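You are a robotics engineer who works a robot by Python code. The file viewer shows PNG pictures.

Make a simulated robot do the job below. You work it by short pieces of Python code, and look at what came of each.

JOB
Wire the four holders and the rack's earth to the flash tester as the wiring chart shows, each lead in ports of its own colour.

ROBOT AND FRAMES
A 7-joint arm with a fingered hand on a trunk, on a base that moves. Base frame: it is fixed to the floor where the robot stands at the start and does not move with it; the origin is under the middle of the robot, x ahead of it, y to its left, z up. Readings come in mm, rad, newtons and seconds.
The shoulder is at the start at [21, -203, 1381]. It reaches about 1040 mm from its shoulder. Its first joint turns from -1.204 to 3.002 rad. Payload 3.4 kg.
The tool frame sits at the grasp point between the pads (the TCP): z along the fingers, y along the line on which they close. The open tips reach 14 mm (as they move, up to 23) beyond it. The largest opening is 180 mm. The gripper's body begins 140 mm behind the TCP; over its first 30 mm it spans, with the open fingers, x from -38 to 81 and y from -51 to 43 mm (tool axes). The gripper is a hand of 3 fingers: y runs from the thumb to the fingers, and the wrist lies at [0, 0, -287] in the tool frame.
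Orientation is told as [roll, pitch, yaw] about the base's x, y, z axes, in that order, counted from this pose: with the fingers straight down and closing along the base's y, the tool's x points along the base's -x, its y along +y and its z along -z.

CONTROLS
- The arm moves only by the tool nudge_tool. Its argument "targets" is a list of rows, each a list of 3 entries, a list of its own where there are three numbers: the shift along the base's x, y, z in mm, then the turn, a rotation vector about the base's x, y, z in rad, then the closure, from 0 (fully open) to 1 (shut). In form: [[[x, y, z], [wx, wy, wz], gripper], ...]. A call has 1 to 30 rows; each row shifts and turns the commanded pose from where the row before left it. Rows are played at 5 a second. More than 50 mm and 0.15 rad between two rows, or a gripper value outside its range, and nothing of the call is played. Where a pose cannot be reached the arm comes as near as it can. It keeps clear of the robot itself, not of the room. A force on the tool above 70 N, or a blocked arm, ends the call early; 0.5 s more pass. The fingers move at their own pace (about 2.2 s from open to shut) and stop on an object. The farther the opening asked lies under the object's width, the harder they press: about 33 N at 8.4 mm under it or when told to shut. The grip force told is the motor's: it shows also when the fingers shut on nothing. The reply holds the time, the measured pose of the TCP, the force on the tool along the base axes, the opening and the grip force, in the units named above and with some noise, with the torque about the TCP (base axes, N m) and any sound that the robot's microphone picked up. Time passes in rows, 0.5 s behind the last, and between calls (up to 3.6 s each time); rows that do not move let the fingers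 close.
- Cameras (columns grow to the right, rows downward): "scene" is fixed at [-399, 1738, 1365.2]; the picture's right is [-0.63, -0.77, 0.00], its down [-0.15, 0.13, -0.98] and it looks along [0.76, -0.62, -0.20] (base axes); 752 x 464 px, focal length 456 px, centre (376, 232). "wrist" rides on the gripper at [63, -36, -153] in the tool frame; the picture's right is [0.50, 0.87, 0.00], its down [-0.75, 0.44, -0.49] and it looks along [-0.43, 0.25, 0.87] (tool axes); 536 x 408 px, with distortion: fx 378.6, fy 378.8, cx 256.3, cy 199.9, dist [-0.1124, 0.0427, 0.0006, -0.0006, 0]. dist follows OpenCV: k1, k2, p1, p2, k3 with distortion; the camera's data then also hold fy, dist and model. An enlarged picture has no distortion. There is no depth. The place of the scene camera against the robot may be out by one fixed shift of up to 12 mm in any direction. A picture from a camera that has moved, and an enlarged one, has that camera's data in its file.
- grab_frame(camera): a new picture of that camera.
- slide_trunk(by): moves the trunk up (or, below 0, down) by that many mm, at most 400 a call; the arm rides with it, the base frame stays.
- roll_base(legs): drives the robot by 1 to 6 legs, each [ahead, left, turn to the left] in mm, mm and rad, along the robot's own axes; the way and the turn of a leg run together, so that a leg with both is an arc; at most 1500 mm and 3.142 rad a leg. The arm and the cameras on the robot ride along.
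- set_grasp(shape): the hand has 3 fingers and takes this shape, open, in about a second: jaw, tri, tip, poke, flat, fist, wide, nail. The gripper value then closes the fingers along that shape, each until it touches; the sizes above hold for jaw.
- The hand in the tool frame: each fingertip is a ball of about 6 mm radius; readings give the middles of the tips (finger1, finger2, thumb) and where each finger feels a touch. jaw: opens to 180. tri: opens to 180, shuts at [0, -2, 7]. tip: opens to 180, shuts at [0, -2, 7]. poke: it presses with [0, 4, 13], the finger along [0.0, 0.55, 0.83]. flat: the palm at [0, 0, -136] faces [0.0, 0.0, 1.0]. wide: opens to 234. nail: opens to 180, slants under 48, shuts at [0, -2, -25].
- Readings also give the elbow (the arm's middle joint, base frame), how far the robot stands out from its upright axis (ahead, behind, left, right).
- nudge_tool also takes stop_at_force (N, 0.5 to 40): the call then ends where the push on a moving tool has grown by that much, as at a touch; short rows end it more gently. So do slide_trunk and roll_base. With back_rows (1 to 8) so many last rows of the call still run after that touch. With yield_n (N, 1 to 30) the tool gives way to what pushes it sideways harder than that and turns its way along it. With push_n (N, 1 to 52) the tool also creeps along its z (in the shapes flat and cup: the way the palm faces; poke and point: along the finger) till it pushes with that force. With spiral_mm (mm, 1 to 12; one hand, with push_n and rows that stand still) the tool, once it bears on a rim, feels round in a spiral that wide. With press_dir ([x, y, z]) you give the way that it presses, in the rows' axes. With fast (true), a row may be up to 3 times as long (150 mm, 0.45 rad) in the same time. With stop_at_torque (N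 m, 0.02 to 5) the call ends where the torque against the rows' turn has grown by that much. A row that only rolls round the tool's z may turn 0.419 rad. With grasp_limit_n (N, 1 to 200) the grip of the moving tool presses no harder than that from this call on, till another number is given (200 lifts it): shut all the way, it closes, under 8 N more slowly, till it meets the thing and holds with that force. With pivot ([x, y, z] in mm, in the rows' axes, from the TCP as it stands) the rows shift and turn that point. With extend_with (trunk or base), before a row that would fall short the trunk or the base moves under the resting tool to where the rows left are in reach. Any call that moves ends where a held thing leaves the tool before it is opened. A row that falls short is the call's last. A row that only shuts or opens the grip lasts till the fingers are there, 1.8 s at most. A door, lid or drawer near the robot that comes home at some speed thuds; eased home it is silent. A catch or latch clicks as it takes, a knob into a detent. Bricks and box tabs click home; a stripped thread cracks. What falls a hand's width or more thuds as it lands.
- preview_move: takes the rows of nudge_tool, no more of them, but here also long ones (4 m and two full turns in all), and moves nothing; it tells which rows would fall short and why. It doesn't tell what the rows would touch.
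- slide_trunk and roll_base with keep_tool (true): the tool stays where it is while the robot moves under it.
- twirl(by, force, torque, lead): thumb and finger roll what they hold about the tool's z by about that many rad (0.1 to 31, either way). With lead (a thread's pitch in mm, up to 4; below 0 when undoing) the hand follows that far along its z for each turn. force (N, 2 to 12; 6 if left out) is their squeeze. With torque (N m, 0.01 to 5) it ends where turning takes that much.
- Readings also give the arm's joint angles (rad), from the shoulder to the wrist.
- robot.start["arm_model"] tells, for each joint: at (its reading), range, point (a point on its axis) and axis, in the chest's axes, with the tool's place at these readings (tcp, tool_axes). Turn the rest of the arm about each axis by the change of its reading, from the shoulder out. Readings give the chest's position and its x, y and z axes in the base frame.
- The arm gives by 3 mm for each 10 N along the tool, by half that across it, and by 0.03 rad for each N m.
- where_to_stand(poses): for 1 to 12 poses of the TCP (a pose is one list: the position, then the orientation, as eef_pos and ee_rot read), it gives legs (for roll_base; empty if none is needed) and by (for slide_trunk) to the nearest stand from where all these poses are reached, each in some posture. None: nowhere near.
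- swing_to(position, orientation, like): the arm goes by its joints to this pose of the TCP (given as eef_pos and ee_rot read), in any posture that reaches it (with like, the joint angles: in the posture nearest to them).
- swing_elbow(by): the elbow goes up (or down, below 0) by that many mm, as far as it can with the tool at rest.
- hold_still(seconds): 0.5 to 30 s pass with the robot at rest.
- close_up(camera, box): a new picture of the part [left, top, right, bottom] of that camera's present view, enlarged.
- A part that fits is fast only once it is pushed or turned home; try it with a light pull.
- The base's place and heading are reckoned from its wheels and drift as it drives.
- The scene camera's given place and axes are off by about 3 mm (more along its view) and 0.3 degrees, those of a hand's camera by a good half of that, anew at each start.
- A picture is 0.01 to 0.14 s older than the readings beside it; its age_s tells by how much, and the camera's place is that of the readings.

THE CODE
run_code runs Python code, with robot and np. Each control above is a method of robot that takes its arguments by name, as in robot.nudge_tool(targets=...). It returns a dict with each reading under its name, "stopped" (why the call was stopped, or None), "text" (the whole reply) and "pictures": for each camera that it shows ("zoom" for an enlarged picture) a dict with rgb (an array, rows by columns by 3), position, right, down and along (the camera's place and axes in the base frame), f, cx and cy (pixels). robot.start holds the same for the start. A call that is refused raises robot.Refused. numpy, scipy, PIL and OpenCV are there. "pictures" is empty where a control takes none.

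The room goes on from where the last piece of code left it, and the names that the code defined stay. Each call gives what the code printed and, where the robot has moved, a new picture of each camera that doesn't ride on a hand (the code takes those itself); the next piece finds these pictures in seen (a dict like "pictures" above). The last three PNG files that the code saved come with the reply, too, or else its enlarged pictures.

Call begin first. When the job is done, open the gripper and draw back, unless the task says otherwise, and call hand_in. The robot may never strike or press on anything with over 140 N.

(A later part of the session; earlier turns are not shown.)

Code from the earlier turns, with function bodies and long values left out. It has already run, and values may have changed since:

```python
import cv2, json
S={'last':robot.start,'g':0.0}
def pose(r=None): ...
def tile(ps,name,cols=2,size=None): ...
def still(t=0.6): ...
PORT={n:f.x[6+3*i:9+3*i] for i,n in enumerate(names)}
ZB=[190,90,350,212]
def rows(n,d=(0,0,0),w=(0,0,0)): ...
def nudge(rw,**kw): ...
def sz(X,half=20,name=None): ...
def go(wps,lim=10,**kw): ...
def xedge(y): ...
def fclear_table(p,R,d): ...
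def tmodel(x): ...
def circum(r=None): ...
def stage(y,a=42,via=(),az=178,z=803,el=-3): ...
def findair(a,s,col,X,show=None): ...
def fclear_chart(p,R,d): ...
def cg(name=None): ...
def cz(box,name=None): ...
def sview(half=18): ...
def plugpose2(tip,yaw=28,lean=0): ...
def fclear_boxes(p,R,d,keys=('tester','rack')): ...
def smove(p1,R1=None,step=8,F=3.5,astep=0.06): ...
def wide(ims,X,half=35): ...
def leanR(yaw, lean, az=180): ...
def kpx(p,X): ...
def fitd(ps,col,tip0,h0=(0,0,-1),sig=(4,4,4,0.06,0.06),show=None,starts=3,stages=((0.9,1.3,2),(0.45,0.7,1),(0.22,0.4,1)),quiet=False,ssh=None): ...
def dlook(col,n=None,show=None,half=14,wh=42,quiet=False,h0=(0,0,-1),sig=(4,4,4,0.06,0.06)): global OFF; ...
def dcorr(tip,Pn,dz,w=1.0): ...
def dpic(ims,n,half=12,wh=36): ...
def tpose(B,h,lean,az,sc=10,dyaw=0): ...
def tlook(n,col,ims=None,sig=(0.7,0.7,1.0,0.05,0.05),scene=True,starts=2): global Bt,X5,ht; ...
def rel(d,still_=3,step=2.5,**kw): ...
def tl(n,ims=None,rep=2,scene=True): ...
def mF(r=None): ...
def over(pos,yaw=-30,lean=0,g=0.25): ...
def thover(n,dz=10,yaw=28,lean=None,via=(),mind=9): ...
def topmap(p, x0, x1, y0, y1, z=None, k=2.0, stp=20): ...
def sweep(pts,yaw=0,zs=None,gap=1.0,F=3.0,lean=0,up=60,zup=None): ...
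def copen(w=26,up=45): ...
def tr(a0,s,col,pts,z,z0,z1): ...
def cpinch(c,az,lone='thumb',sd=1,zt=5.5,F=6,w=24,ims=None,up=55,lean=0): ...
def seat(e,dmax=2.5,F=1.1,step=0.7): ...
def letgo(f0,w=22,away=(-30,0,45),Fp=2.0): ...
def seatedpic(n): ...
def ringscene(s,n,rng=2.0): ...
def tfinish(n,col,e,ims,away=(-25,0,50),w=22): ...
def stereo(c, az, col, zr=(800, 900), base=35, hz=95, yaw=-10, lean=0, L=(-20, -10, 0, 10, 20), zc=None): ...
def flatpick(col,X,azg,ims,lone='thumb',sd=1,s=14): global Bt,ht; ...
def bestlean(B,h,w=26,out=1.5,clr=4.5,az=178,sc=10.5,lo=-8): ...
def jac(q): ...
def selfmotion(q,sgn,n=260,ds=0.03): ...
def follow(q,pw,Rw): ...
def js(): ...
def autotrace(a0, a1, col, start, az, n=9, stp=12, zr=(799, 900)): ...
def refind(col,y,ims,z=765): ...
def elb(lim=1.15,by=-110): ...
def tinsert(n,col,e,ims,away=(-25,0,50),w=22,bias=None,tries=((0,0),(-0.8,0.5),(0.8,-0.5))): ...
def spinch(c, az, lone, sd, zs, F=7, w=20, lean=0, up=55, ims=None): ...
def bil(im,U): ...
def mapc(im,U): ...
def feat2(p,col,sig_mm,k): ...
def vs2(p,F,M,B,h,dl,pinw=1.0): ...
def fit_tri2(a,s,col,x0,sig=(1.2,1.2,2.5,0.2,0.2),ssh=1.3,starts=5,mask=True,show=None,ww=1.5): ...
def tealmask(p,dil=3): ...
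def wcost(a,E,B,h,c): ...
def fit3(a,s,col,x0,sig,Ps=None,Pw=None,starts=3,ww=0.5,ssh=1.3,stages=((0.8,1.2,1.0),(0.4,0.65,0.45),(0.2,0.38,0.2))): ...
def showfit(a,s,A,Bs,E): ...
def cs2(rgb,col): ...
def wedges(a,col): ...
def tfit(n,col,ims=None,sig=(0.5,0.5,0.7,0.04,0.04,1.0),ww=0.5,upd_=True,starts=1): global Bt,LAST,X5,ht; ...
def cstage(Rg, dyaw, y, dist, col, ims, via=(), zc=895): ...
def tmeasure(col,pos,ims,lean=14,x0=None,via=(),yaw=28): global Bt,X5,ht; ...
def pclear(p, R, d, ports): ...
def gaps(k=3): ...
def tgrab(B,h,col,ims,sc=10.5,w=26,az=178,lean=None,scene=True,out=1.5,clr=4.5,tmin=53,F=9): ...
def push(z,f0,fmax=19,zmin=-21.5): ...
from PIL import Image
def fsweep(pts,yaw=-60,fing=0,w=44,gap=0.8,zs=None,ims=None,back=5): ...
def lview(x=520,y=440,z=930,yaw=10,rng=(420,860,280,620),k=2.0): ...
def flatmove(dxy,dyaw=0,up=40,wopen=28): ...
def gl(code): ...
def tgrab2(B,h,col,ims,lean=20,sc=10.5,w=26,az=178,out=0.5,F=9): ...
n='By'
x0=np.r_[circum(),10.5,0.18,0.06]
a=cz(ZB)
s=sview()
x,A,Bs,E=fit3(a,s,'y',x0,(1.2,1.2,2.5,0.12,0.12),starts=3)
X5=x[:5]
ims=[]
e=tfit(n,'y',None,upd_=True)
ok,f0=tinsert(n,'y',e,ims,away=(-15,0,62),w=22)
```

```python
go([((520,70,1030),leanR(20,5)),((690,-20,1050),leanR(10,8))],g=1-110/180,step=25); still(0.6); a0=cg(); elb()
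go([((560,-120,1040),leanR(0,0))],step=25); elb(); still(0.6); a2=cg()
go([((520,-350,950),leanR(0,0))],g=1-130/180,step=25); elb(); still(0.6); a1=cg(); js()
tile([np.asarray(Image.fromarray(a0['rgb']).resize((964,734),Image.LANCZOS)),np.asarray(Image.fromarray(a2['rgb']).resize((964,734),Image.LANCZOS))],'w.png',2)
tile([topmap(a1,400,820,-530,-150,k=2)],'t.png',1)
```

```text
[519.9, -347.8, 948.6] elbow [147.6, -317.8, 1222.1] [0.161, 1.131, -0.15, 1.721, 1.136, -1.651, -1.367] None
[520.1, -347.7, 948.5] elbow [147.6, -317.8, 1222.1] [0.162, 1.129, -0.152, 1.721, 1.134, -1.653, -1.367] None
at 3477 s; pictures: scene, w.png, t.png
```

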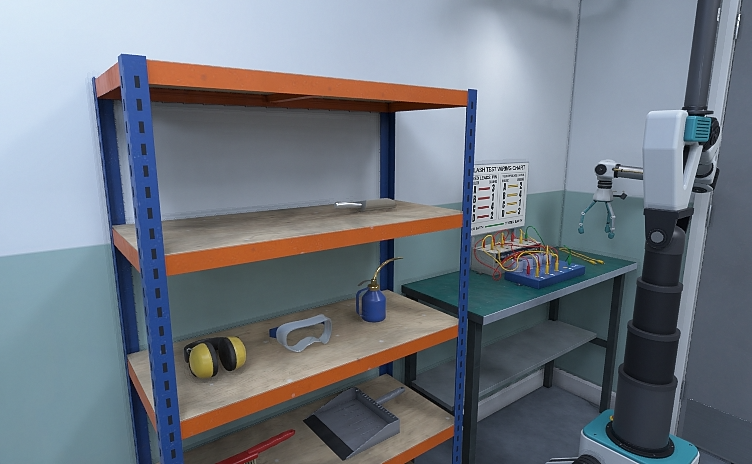

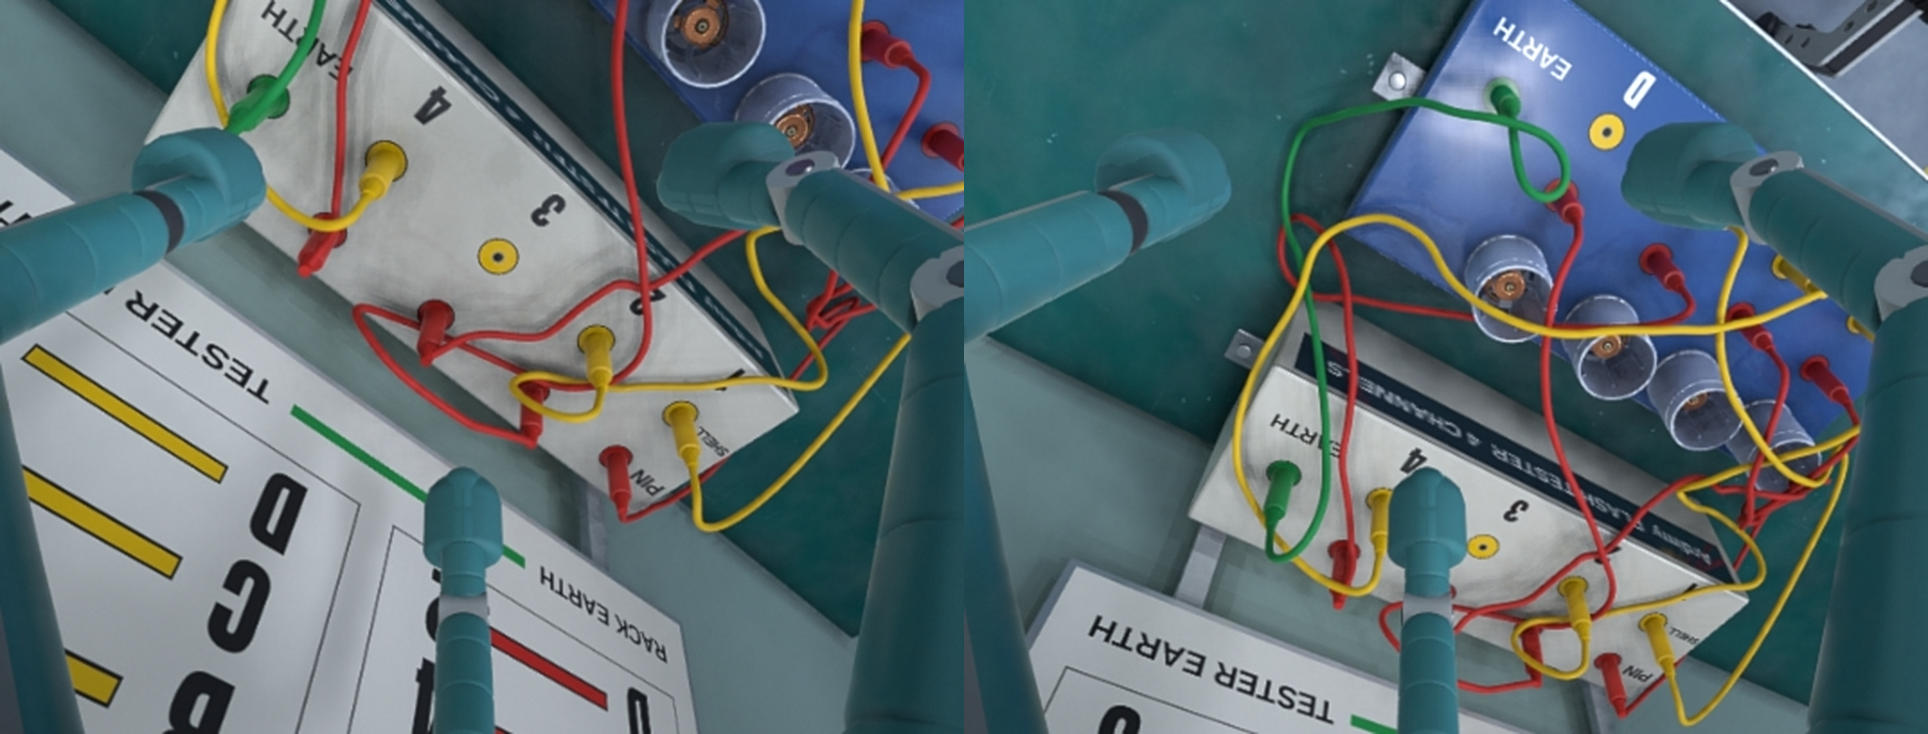

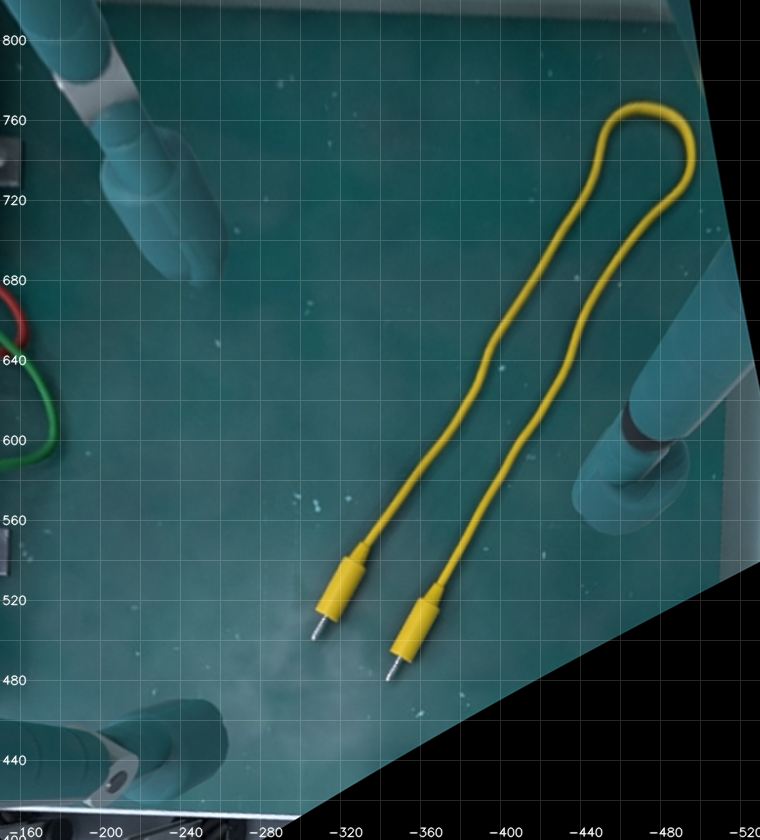

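```python
ims=[]
B,h=flatpick('y',(525,-320),150,ims,lone='f1',sd=-1); elb()
a,s=stage(-250,a=43)
try:
    B,h=findair(a,s,'y',[xedge(-250)-30,-250,760],ims)
    print(B,h,xedge(B[1])-B[0])
except Exception as ex: print(ex); ims+=[a['rgb'],s['rgb']]
tile(ims,'w.png',2); js()
s2=sz([500,-300,800],45); Image.fromarray(s2['rgb']).save('b.png')
```

```text
fit B [ 539.064 -328.594  806.3  ] az 151.2 el -0.0 [(282, 0.1)]
fit B [ 538.222 -326.787  806.3  ] az 151.2 el -0.0 [(211, 0.13)]
fit B [ 538.636 -329.157  806.301] az 151.1 el -0.0 [(311, 0.13)]
pressed [524.3, -327.5, 813.6] mF [-0.18, -0.4, 2.72] w 27.7 gf 0.1 tips [[17.1, 10.3, 7.0], [-18.1, 10.1, 6.8], [0.5, -20.1, 7.3]] touch [[18.2, 9.0, 14.6], [-17.9, 10.0, 15.1], [0.6, -22.4, 13.5]] []
fit B [ 537.714 -328.192  806.302] az 151.3 el -0.0 [(339, 0.1)]
pinch pt in hand [3.348 2.475 7.446]
shut [523.8, -327.2, 813.4] mF [0.62, 0.67, 3.1] w 10.0 gf 10.4 tips [[13.4, 8.1, 6.9], [-5.0, 0.8, 6.2], [-0.7, -7.1, 5.1]] touch [[10.9, 5.7, 7.9], [-1.8, 0.1, 6.0], [0.8, -3.7, 6.1]] []
 [354.3, -253.8, 809.8] mF [-0.22, -0.05, -0.32] w 9.3 gf 10.6 tips [[13.4, 8.1, 6.9], [-5.0, 0.8, 6.2], [-0.7, -7.1, 5.1]] touch [[10.9, 6.0, 7.8], [-1.8, 1.4, 7.0], None] []
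blob [ 377.394 -250.969  757.017] [0.7435634543035801, 0.743563454303636] [-0.457  0.038 -0.888]
fitw B [ 383.777 -251.967  767.846] az 174.9 el -63.1 [(118, 0.17), (201, 0.14)]
[ 383.777 -251.967  767.846] [-0.451  0.04  -0.892] 30.40661983482164
[356.6, -254.4, 849.3] elbow [-26.8, -256.1, 1154.0] [-0.592, 0.813, 0.267, 2.183, 0.794, -1.531, -0.209] None
at 3504 s; pictures: scene, w.png, b.png
```

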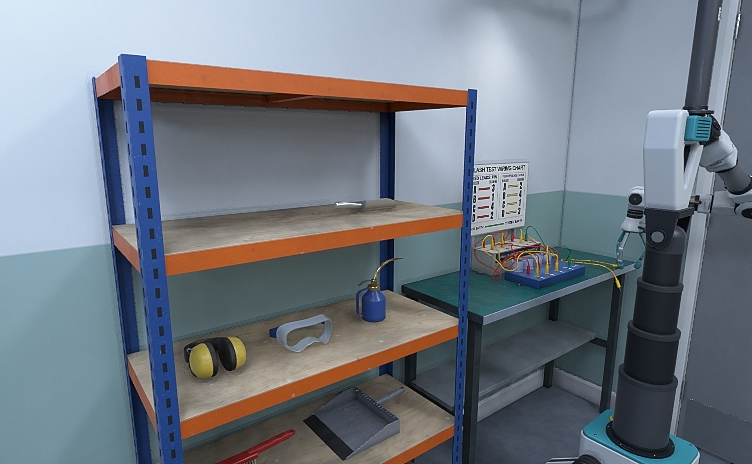

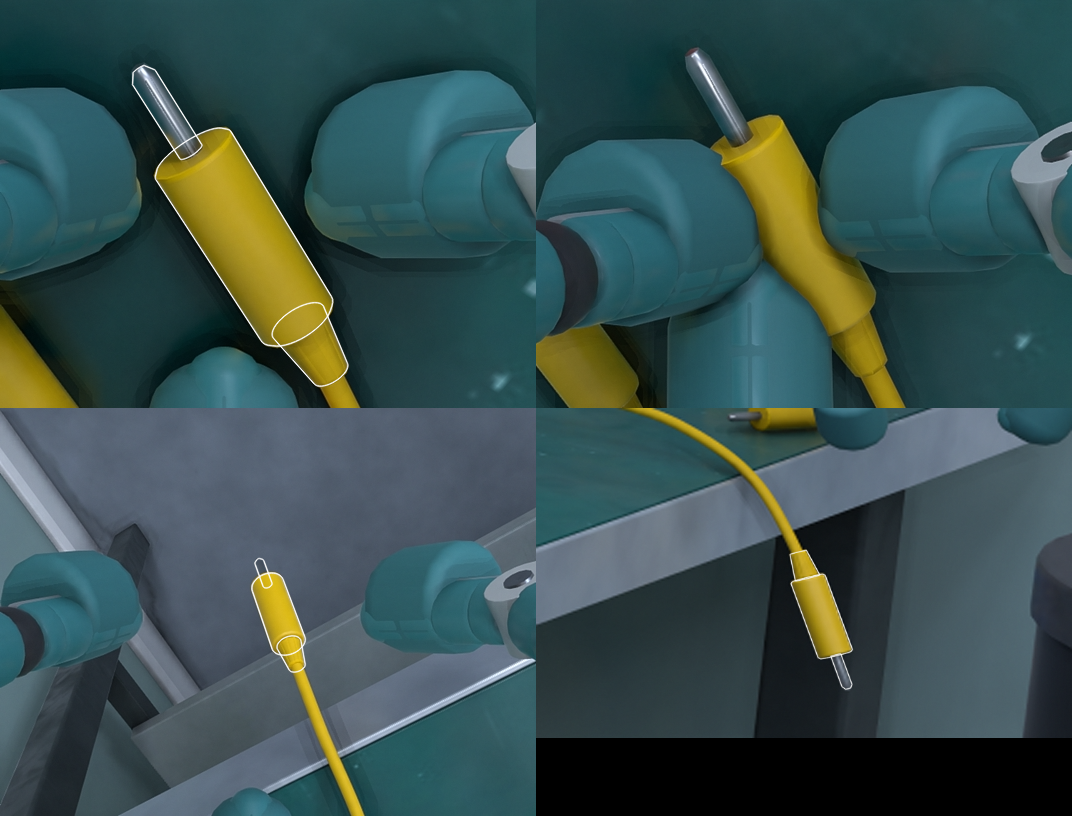

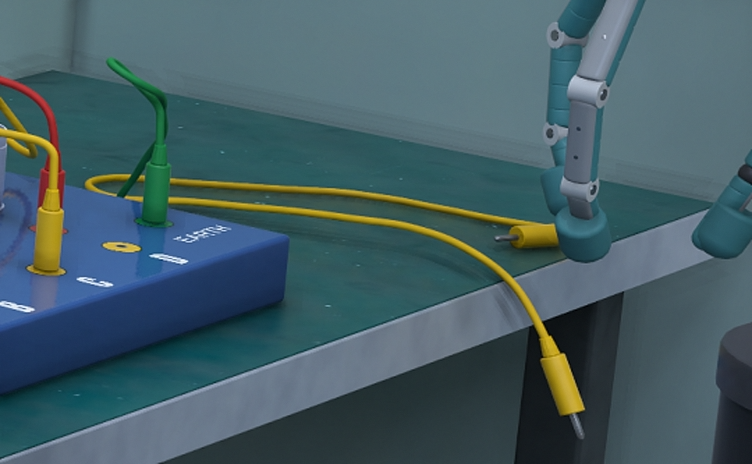

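```python
ims=[]; n='Dy'
lean=tgrab(B,h,'y',None)
print(gaps(),pose()[0])
tmeasure('y',(500,-45,965),ims,lean=5,via=[(470,-230,950),(505,-140,985)])
print(X5,gaps()); js()
tile(ims[:1],'w.png',1); tile([cg()['rgb'],sz([520,-180,860],55)['rgb']],'t.png',2)
for yw in (28,15,40):
    p1,R1=plugpose2(PORT[n]+[0,0,-13],yw,0); print(yw,pclear(p1,R1,11,['Dr','Eg','Cy','Cr']),pclear(p1,R1,17,['Dr','Eg','Cy','Cr']))
```

```text
lean -3 t 66 clear 4.7
grip pt off [ 1.6 -0.4  2.1] h [-0.45  0.04 -0.89]
  gaps [17.8 14.2 17.6] w 10.9
grip pt off [-1.3  1.2 -0.3] h [-0.44  0.05 -0.9 ]
  gaps [16.4 17.4 18.3] w 11.0
[16.2 17.8 18.2] [ 372.1 -251.   794.2]
[383.2, -251.7, 861.2] elbow [-9.5, -273.1, 1166.9] [-0.559, 0.883, 0.236, 2.18, 0.827, -1.492, -1.73] None
fit3 c [-1.7 -1. ] s 10.8 h [0.203 0.153 0.967] tip [ 4.8  4.  37.7] sh [0.4 0.2] in 63/145 [-77, -77, -77]
[-1.709 -0.974 10.781  0.209  0.158] [17.4 18.2 18.9]
[500.8, -46.3, 963.6] elbow [202.1, -269.9, 1170.8] [0.367, 0.935, -0.611, 2.309, 0.941, -1.803, -1.117] None
28 {'Dr': 24.2, 'Eg': 22.3, 'Cy': 25.5, 'Cr': 34.9} {'Dr': 23.1, 'Eg': 17.2, 'Cy': 22.2, 'Cr': 29.1}
15 {'Dr': 20.5, 'Eg': 23.7, 'Cy': 30.8, 'Cr': 33.1} {'Dr': 19.3, 'Eg': 18.3, 'Cy': 29.4, 'Cr': 27.8}
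40 {'Dr': 21.7, 'Eg': 23.0, 'Cy': 23.1, 'Cr': 38.7} {'Dr': 19.8, 'Eg': 19.0, 'Cy': 17.8, 'Cr': 33.7}
at 3549 s; pictures: scene, w.png, t.png
```

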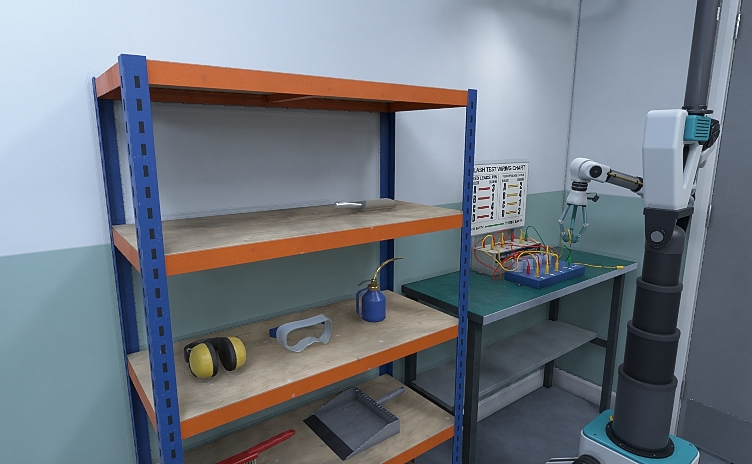

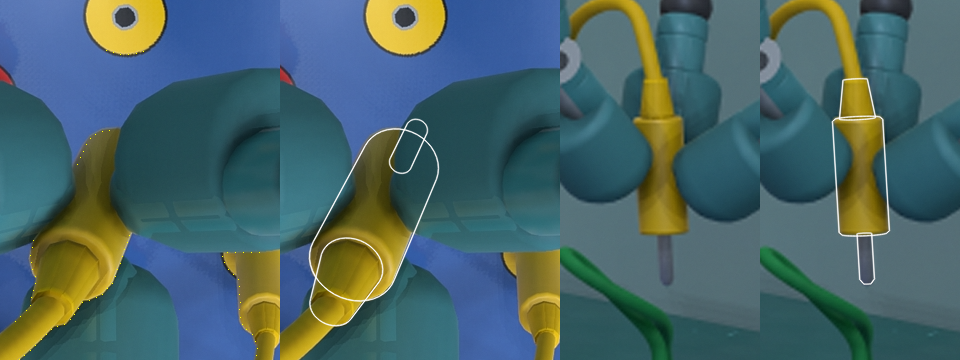

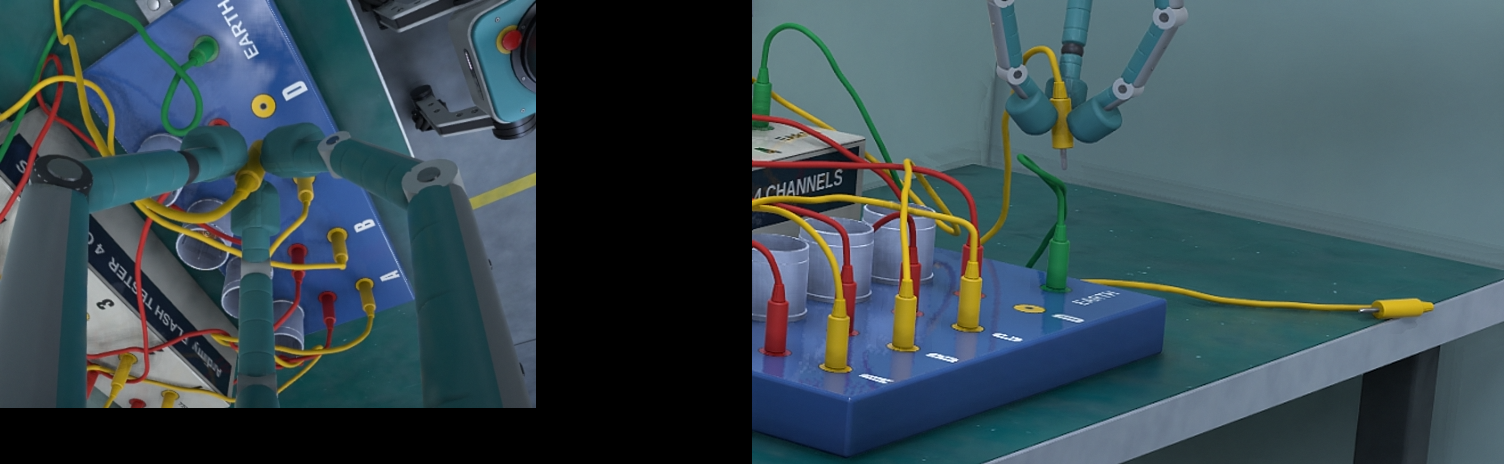

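```python
ims=[]
thover(n,dz=12,yaw=28)
e=tfit(n,'y',ims,upd_=True); print(gaps(),S['last'].get('mean force'))
tile(ims,'w.png',1); tile([cg()['rgb'],sz([520,-60,880],32)['rgb']],'t.png',2)
```

```text
lean 0 (133.94117597482088, 'holders', array([505., -39., 887.])) {'tester': 156.7, 'rack': 5.3, 'holders': 58.4}
fit3 c [-1.8 -0.7] s 10.7 h [0.194 0.153 0.969] tip [ 4.5  4.3 37.8] sh [-0.5 -0. ] in 57/156 [-77]
  err [ 0.49  1.69 13.52] (prior [ 0.47  1.4  13.2 ] ) h [ 0.016  0.005 -1.   ] ring 54 0.97 [0.7 0.1]
[17.6 17.  17.9] [-0.73, 0.06, -0.69]
at 3555 s; pictures: scene, w.png, t.png
```

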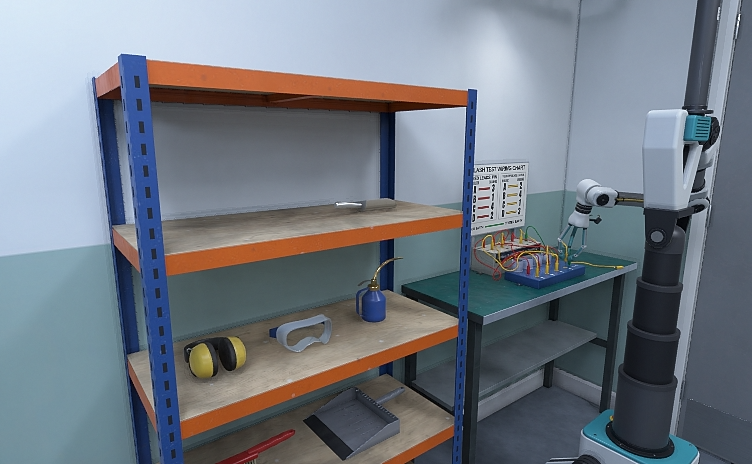

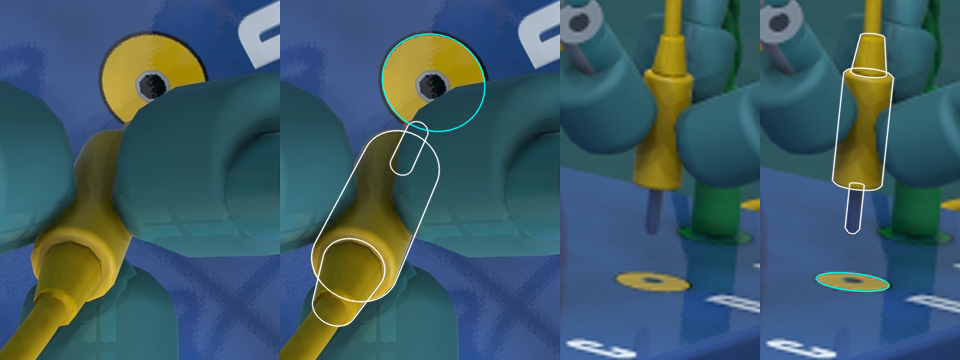

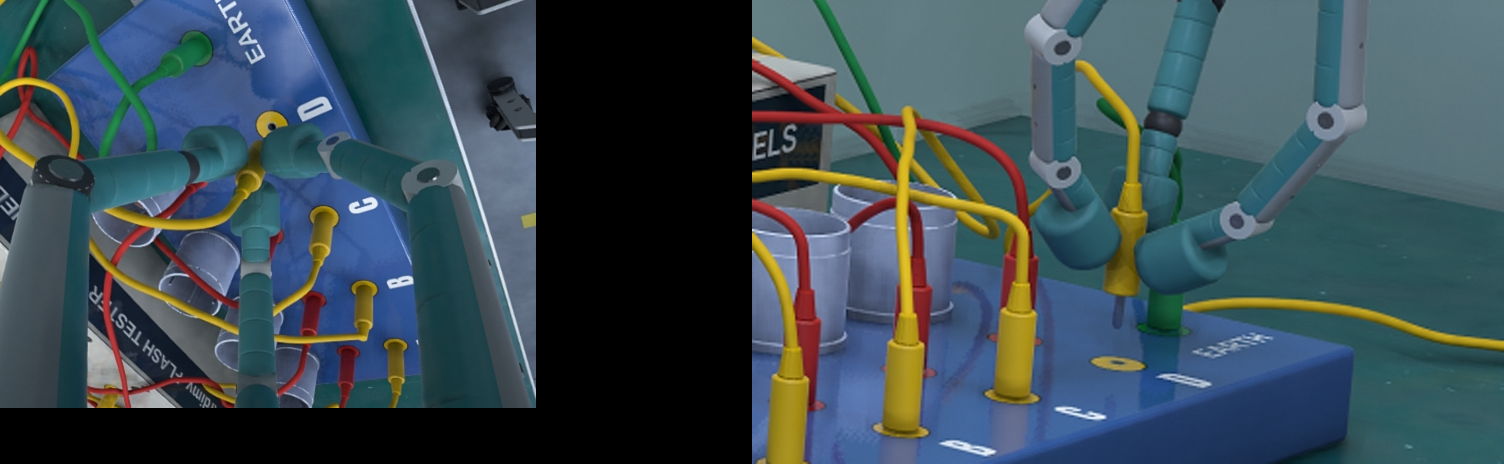

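```python
ims=[]
ok,f0=tinsert(n,'y',e,ims,away=(-12,0,62),w=22)
print(ok,f0,pose()[0])
tile(ims,'w.png',1)
tile([cg()['rgb'],sz([540,-150,860],55)['rgb']],'t.png',2)
```

```text
fit3 c [-1.7 -0.8] s 10.7 h [0.198 0.146 0.969] tip [ 4.7  3.9 37.8] sh [-0.8 -0. ] in 57/142 [-71]
  err [-0.41 -0.48  2.88] (prior [-0.04  0.16  2.11] ) h [ 0.014 -0.005 -1.   ] ring 32 0.94 [-1.9 -1.4]
  seat 1.0:0.1 0.3:0.2 -0.4:-0.1 -1.1:-0.1 -1.8:1.0 -2.5:1.5
fit3 c [-1.5 -0.7] s 10.8 h [0.174 0.144 0.974] tip [ 4.   3.9 37.8] sh [-1. -0.] in 54/133 [-71]
  err [-0.28  0.28 -2.13] (prior [-0.39  0.65 -3.16] ) h [ 0.037  0.006 -0.999] ring 30 0.92 [-1.3 -1.9]
  push -3:2.2 -4:2.2 -5:3.2 -6:3.7 -7:3.2 -9:3.5 -10:4.9 -11:6.3 -13:7.3 -14:9.2 -15:9.8 -17:11.2 -18:9.2 side [-1.4  0.3] SNAP
  pull [3.5, 2.8, 1.3, -0.5, -1.6, -4.0] HELD
True [0.08 0.01 0.  ] [484.8 -38.9 955.9]
at 3594 s; pictures: scene, w.png, t.png
```

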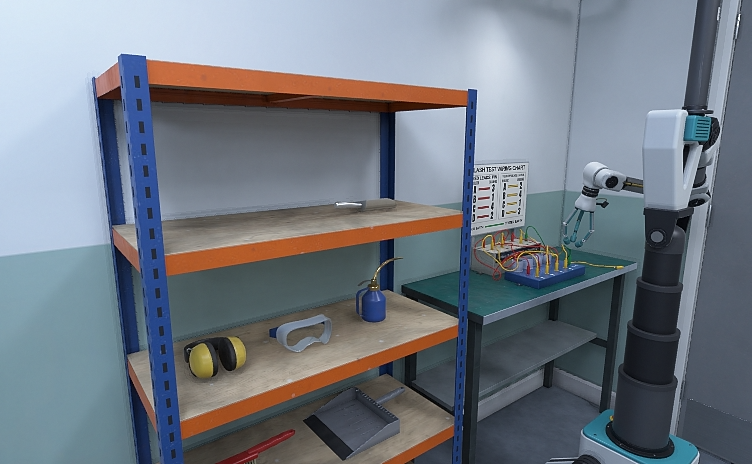

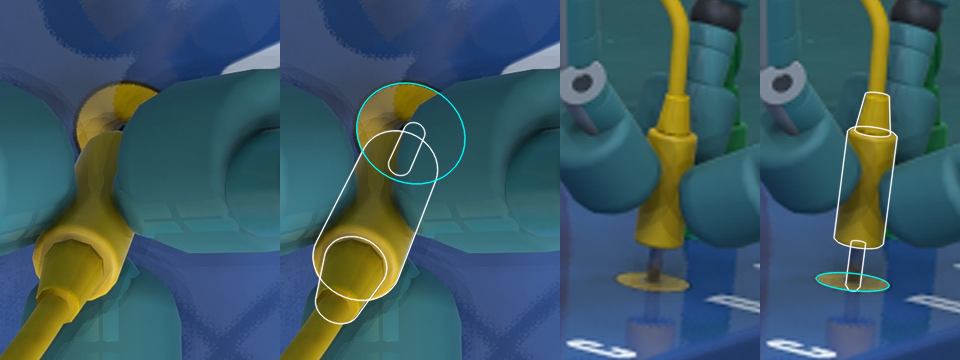

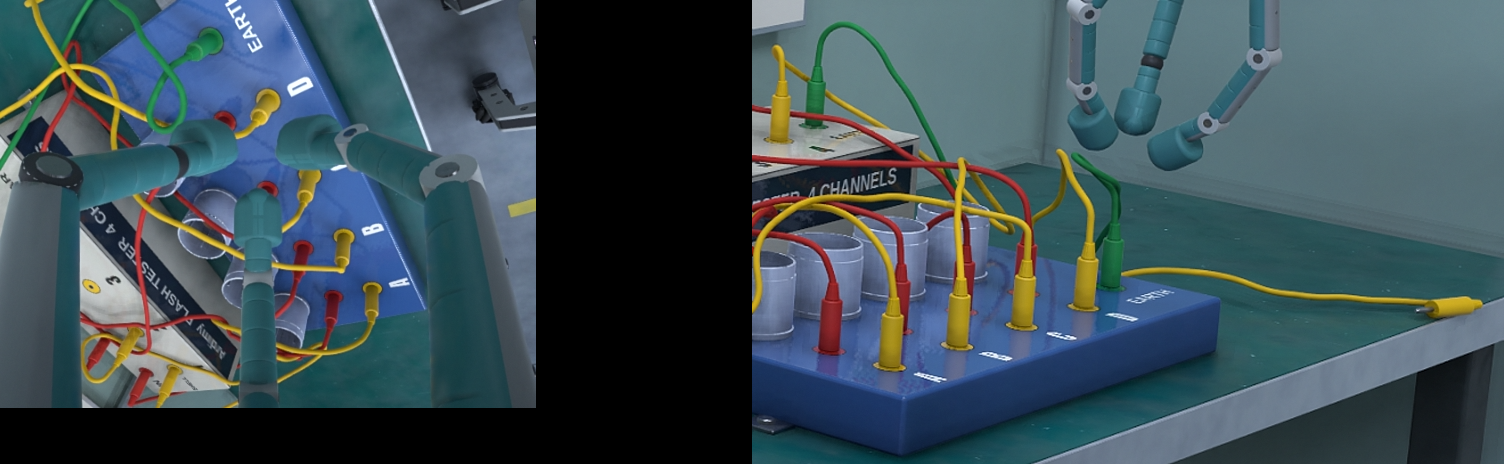

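```python
go([((500,-100,1010),leanR(15,0)),((500,-280,980),leanR(0,0))],g=1-120/180,step=25); elb(); still(0.6); a0=cg()
go([((430,-360,900),leanR(0,0))],step=25); elb(); still(0.6); a1=cg(); js()
tile([np.asarray(Image.fromarray(a0['rgb']).resize((964,734),Image.LANCZOS)),np.asarray(Image.fromarray(a1['rgb']).resize((964,734),Image.LANCZOS))],'w.png',2)
tile([topmap(a1,360,600,-460,-200,k=3.2),sz([440,-340,800],22)['rgb']],'t.png',2)
```

```text
[500.0, -279.0, 982.0] elbow [139.9, -306.1, 1198.4] [0.094, 1.061, -0.035, 1.957, 1.112, -1.815, -1.21] None
[431.1, -359.2, 896.5] elbow [63.0, -313.8, 1207.7] [-0.326, 1.079, 0.202, 1.857, 1.07, -1.555, -1.414] None
at 3602 s; pictures: scene, w.png, t.png
```

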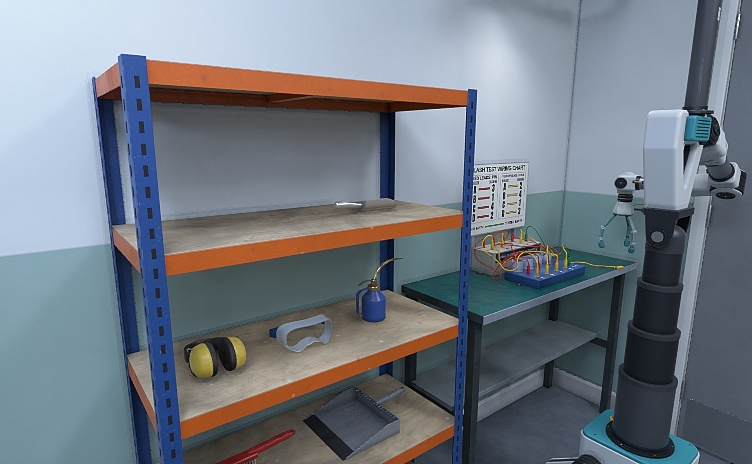

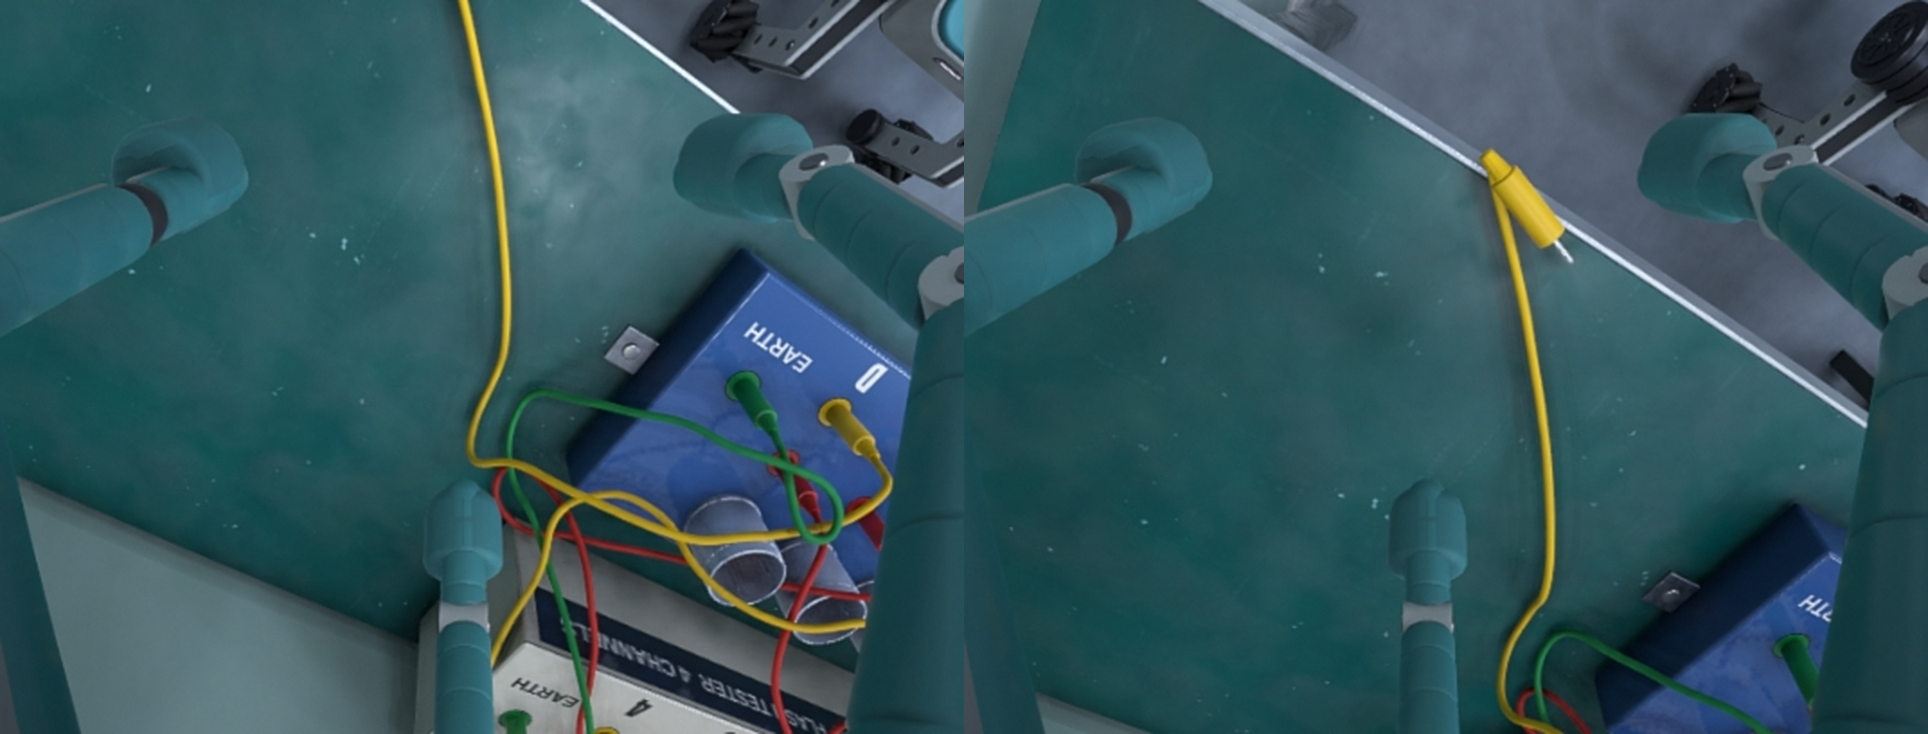

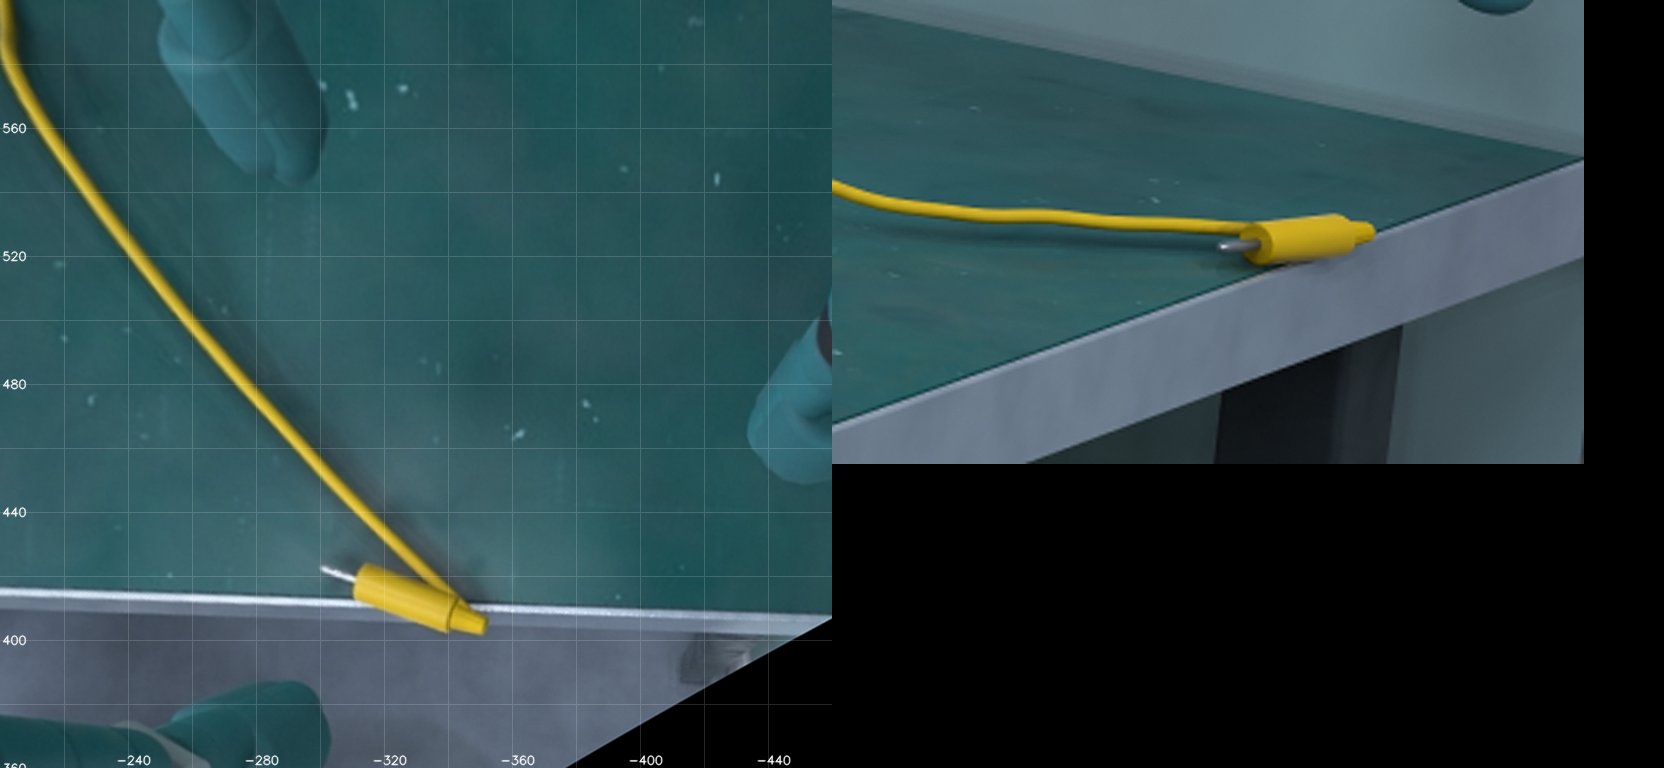

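```python
go([((470,-340,890),leanR(0,0))],step=25); still(0.6); a0=cg()
go([((430,-285,890),leanR(0,0))],step=25); still(0.6); a2=cg()
T=autotrace(a0,a2,'y',(432,-323),44,n=9,stp=12,zr=(795,860))
tile([a0['rgb'],a2['rgb'],sz([480,-280,805],22)['rgb']],'w.png',3)
```

```text
(np.int64(320), np.int64(97)) [[436.6, -314.3, 807.4]]
(np.int64(324), np.int64(118)) [[446.7, -304.3, 807.2]]
(np.int64(326), np.int64(133)) [[454.5, -297.3, 807.2]]
(np.int64(329), np.int64(152)) [[464.2, -288.5, 808.8]]
(np.int64(331), np.int64(166)) [[472.1, -281.1, 808.3]]
(np.int64(333), np.int64(181)) [[480.8, -273.3, 808.5]]
(np.int64(334), np.int64(191)) [[486.6, -268.5, 809.4]]
(np.int64(336), np.int64(211)) [[498.8, -258.4, 811.0]]
(np.int64(337), np.int64(225)) [[507.0, -252.2, 813.9]]
at 3605 s; pictures: scene
```

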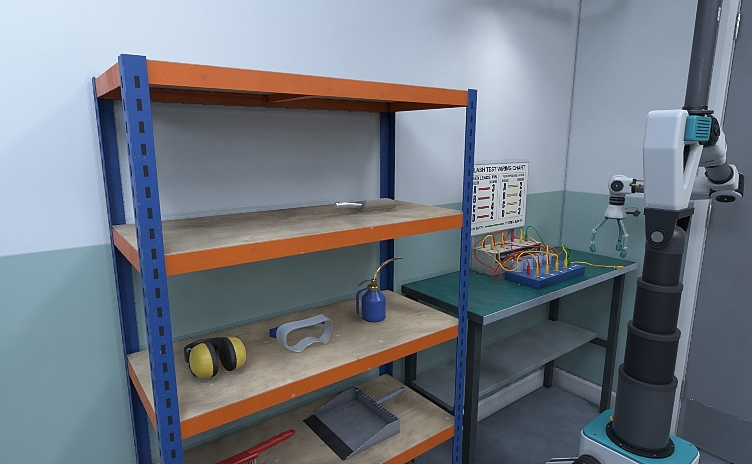

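```python
ims=[]
Rg=cpinch((457,-295,808.0),223,'f1',-1,zt=7,w=22,ims=ims)
p0,Ra=pose(); smove(p0+[6,8,22],Ra,step=5,F=2.5); nudge(rows(2)); ims.append(cv2.resize(sz([440,-310,815],28)['rgb'],(536,331)))
tile(ims,'w.png',3); print(S['last']['width'])
```

```text
pinch [461.2, -296.9, 816.1] mF [0.77, 0.2, 1.57] w 0.1 gf 5.9 tips [[7.0, 4.8, 7.9], [-5.4, 3.5, 7.4], [-0.1, -5.2, 8.3]] touch [[7.6, 3.5, 14.5], None, None] []
0.1
at 3616 s; pictures: scene, w.png
```

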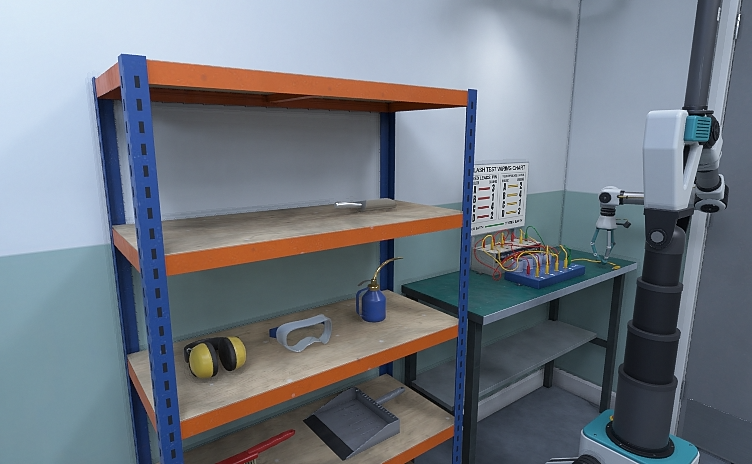

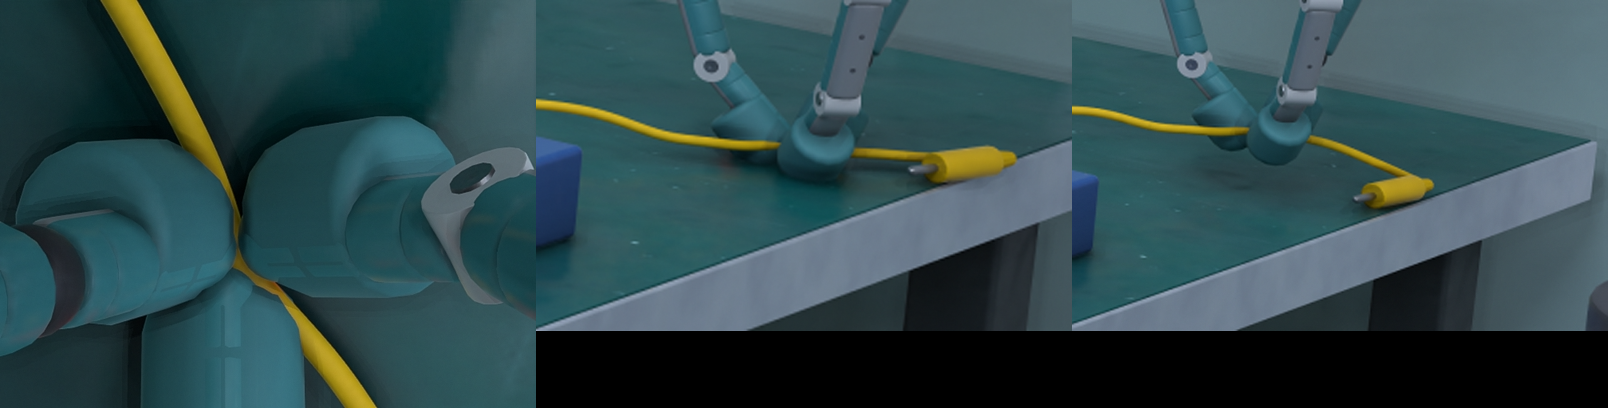

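```python
ims=[]
B,h=cstage(Rg,-36,-245,73,'y',ims,via=[(np.array([468,-285,890.]),Rg)],zc=905)
print(B,h,[(l,round(fclear_table(tpose(B,h,l,178,10.5)[0],tpose(B,h,l,178,10.5)[1],13),1)) for l in (10,16,20,24,28)])
tile(ims,'w.png',3)
```

```text
blob [ 387.13  -247.11   751.189] [0.04366629950101828, 0.04366629950093493] [ 0.001  0.007 -1.   ]
fitw B [ 387.125 -247.299  764.109] az 80.2 el -88.9 [(65, 0.22), (180, 0.22)]
from edge 27.2
[ 387.125 -247.299  764.109] [ 0.003  0.018 -1.   ] [(10, 4.7), (16, 7.3), (20, 9.2), (24, 11.1), (28, 13.0)]
at 3638 s; pictures: scene, w.png
```

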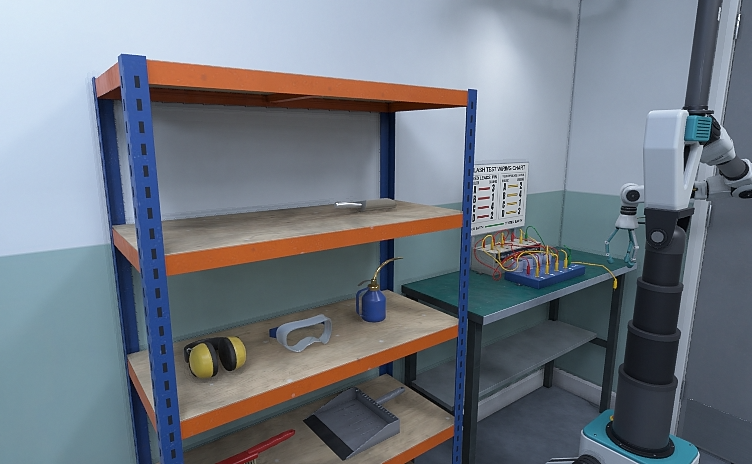

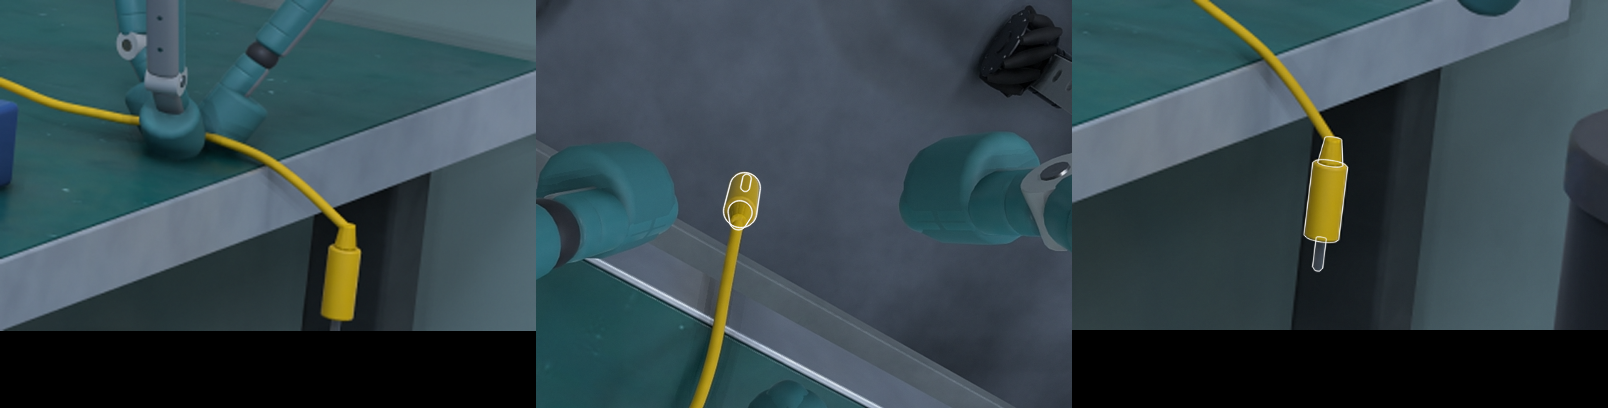

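```python
ims=[]; n='3y'
lean=tgrab(B,h,'y',ims,lean=22,out=0.3)
print(gaps(),pose()[0]); ims.append(cz(ZB)['rgb']); tile(ims,'w.png',3); js()
```

```text
lean 22 t 68 clear 10.4
grip pt off [0.3 1.8 0.9] h [ 0.01  0.   -1.  ]
  gaps [17.3 17.2 17.8] w 8.9
[17.3 17.2 17.8] [ 363.4 -246.4  788.4]
[363.4, -246.4, 788.4] elbow [-89.2, -244.0, 1183.1] [-0.836, 0.778, 0.171, 2.115, 0.51, -0.892, -1.705] None
at 3653 s; pictures: scene, w.png
```

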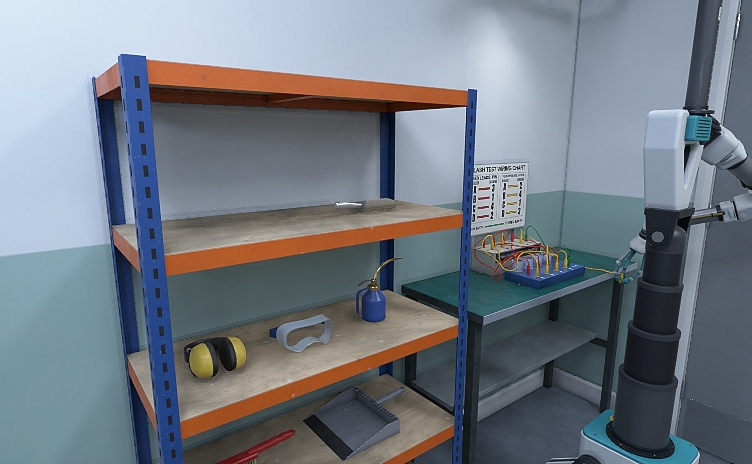

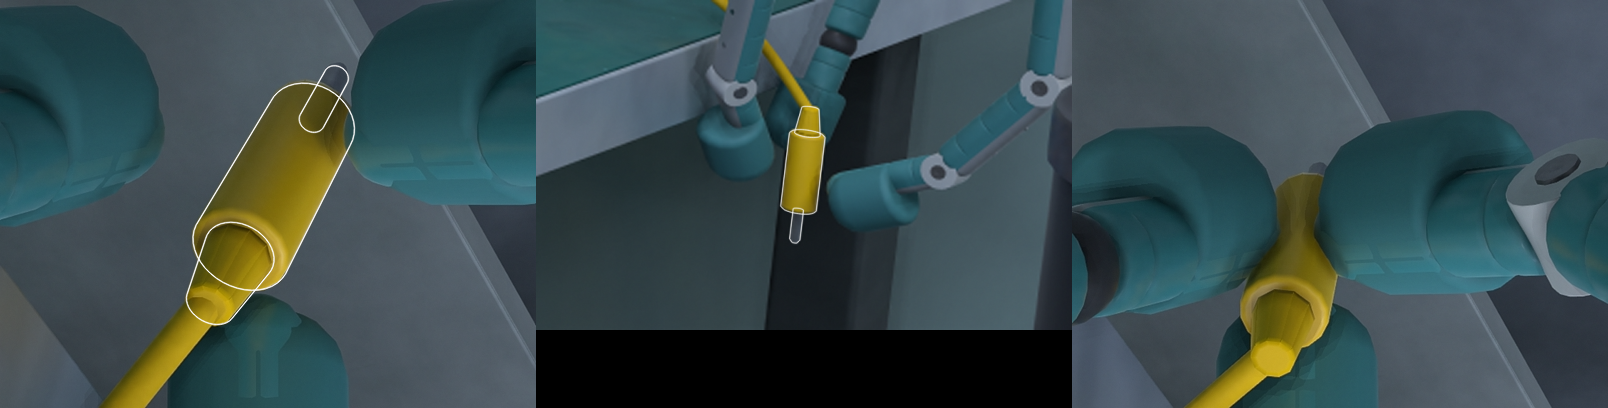

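```python
ims=[]
tmeasure('y',(708,20,1000),ims,lean=6,via=[(480,-220,970),(610,-150,1065),(680,0,1065)],yaw=10)
print(X5,gaps()); js()
tile(ims[:1],'w.png',1); tile([cg()['rgb'],sz([660,-30,930],50)['rgb']],'t.png',2)
for yw in (28,10,-5,-20):
    p1,R1=plugpose2(PORT[n]+[0,0,-13],yw,0); print(yw,pclear(p1,R1,11,['3r','2y','4y','2r','4r']),pclear(p1,R1,17,['3r','2y','4y','2r','4r']),round(fclear_chart(p1,R1,11),1))
```

```text
[479.4, -219.7, 968.5] elbow [103.1, -277.9, 1151.5] [-0.077, 0.915, 0.084, 2.182, 0.951, -1.827, -1.311] None
fit3 c [-0.5  0.5] s 13.4 h [0.133 0.044 0.99 ] tip [ 3.5  1.7 35.8] sh [ 0.1 -0.6] in 63/182 [-76, -76, -46]
[-0.462  0.453 13.442  0.134  0.044] [16.3 17.2 16.7]
[707.9, 20.4, 999.9] elbow [374.0, -178.2, 1224.5] [1.009, 0.641, -1.03, 1.669, 1.054, -1.707, -0.894] None
28 {'3r': 27.4, '2y': 28.9, '4y': 29.1, '2r': 37.0, '4r': 38.7} {'3r': 26.9, '2y': 25.9, '4y': 25.8, '2r': 31.6, '4r': 33.9} 51.1
10 {'3r': 21.3, '2y': 38.6, '4y': 25.0, '2r': 36.8, '4r': 45.7} {'3r': 19.3, '2y': 37.6, '4y': 19.8, '2r': 31.7, '4r': 41.4} 41.1
-5 {'3r': 13.3, '2y': 44.7, '4y': 26.1, '2r': 41.1, '4r': 53.1} {'3r': 12.4, '2y': 44.6, '4y': 20.8, '2r': 37.4, '4r': 50.5} 32.8
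-20 {'3r': 5.2, '2y': 35.9, '4y': 31.0, '2r': 48.4, '4r': 60.4} {'3r': 2.1, '2y': 34.3, '4y': 27.0, '2r': 46.4, '4r': 58.0} 26.9
at 3685 s; pictures: scene, w.png, t.png
```

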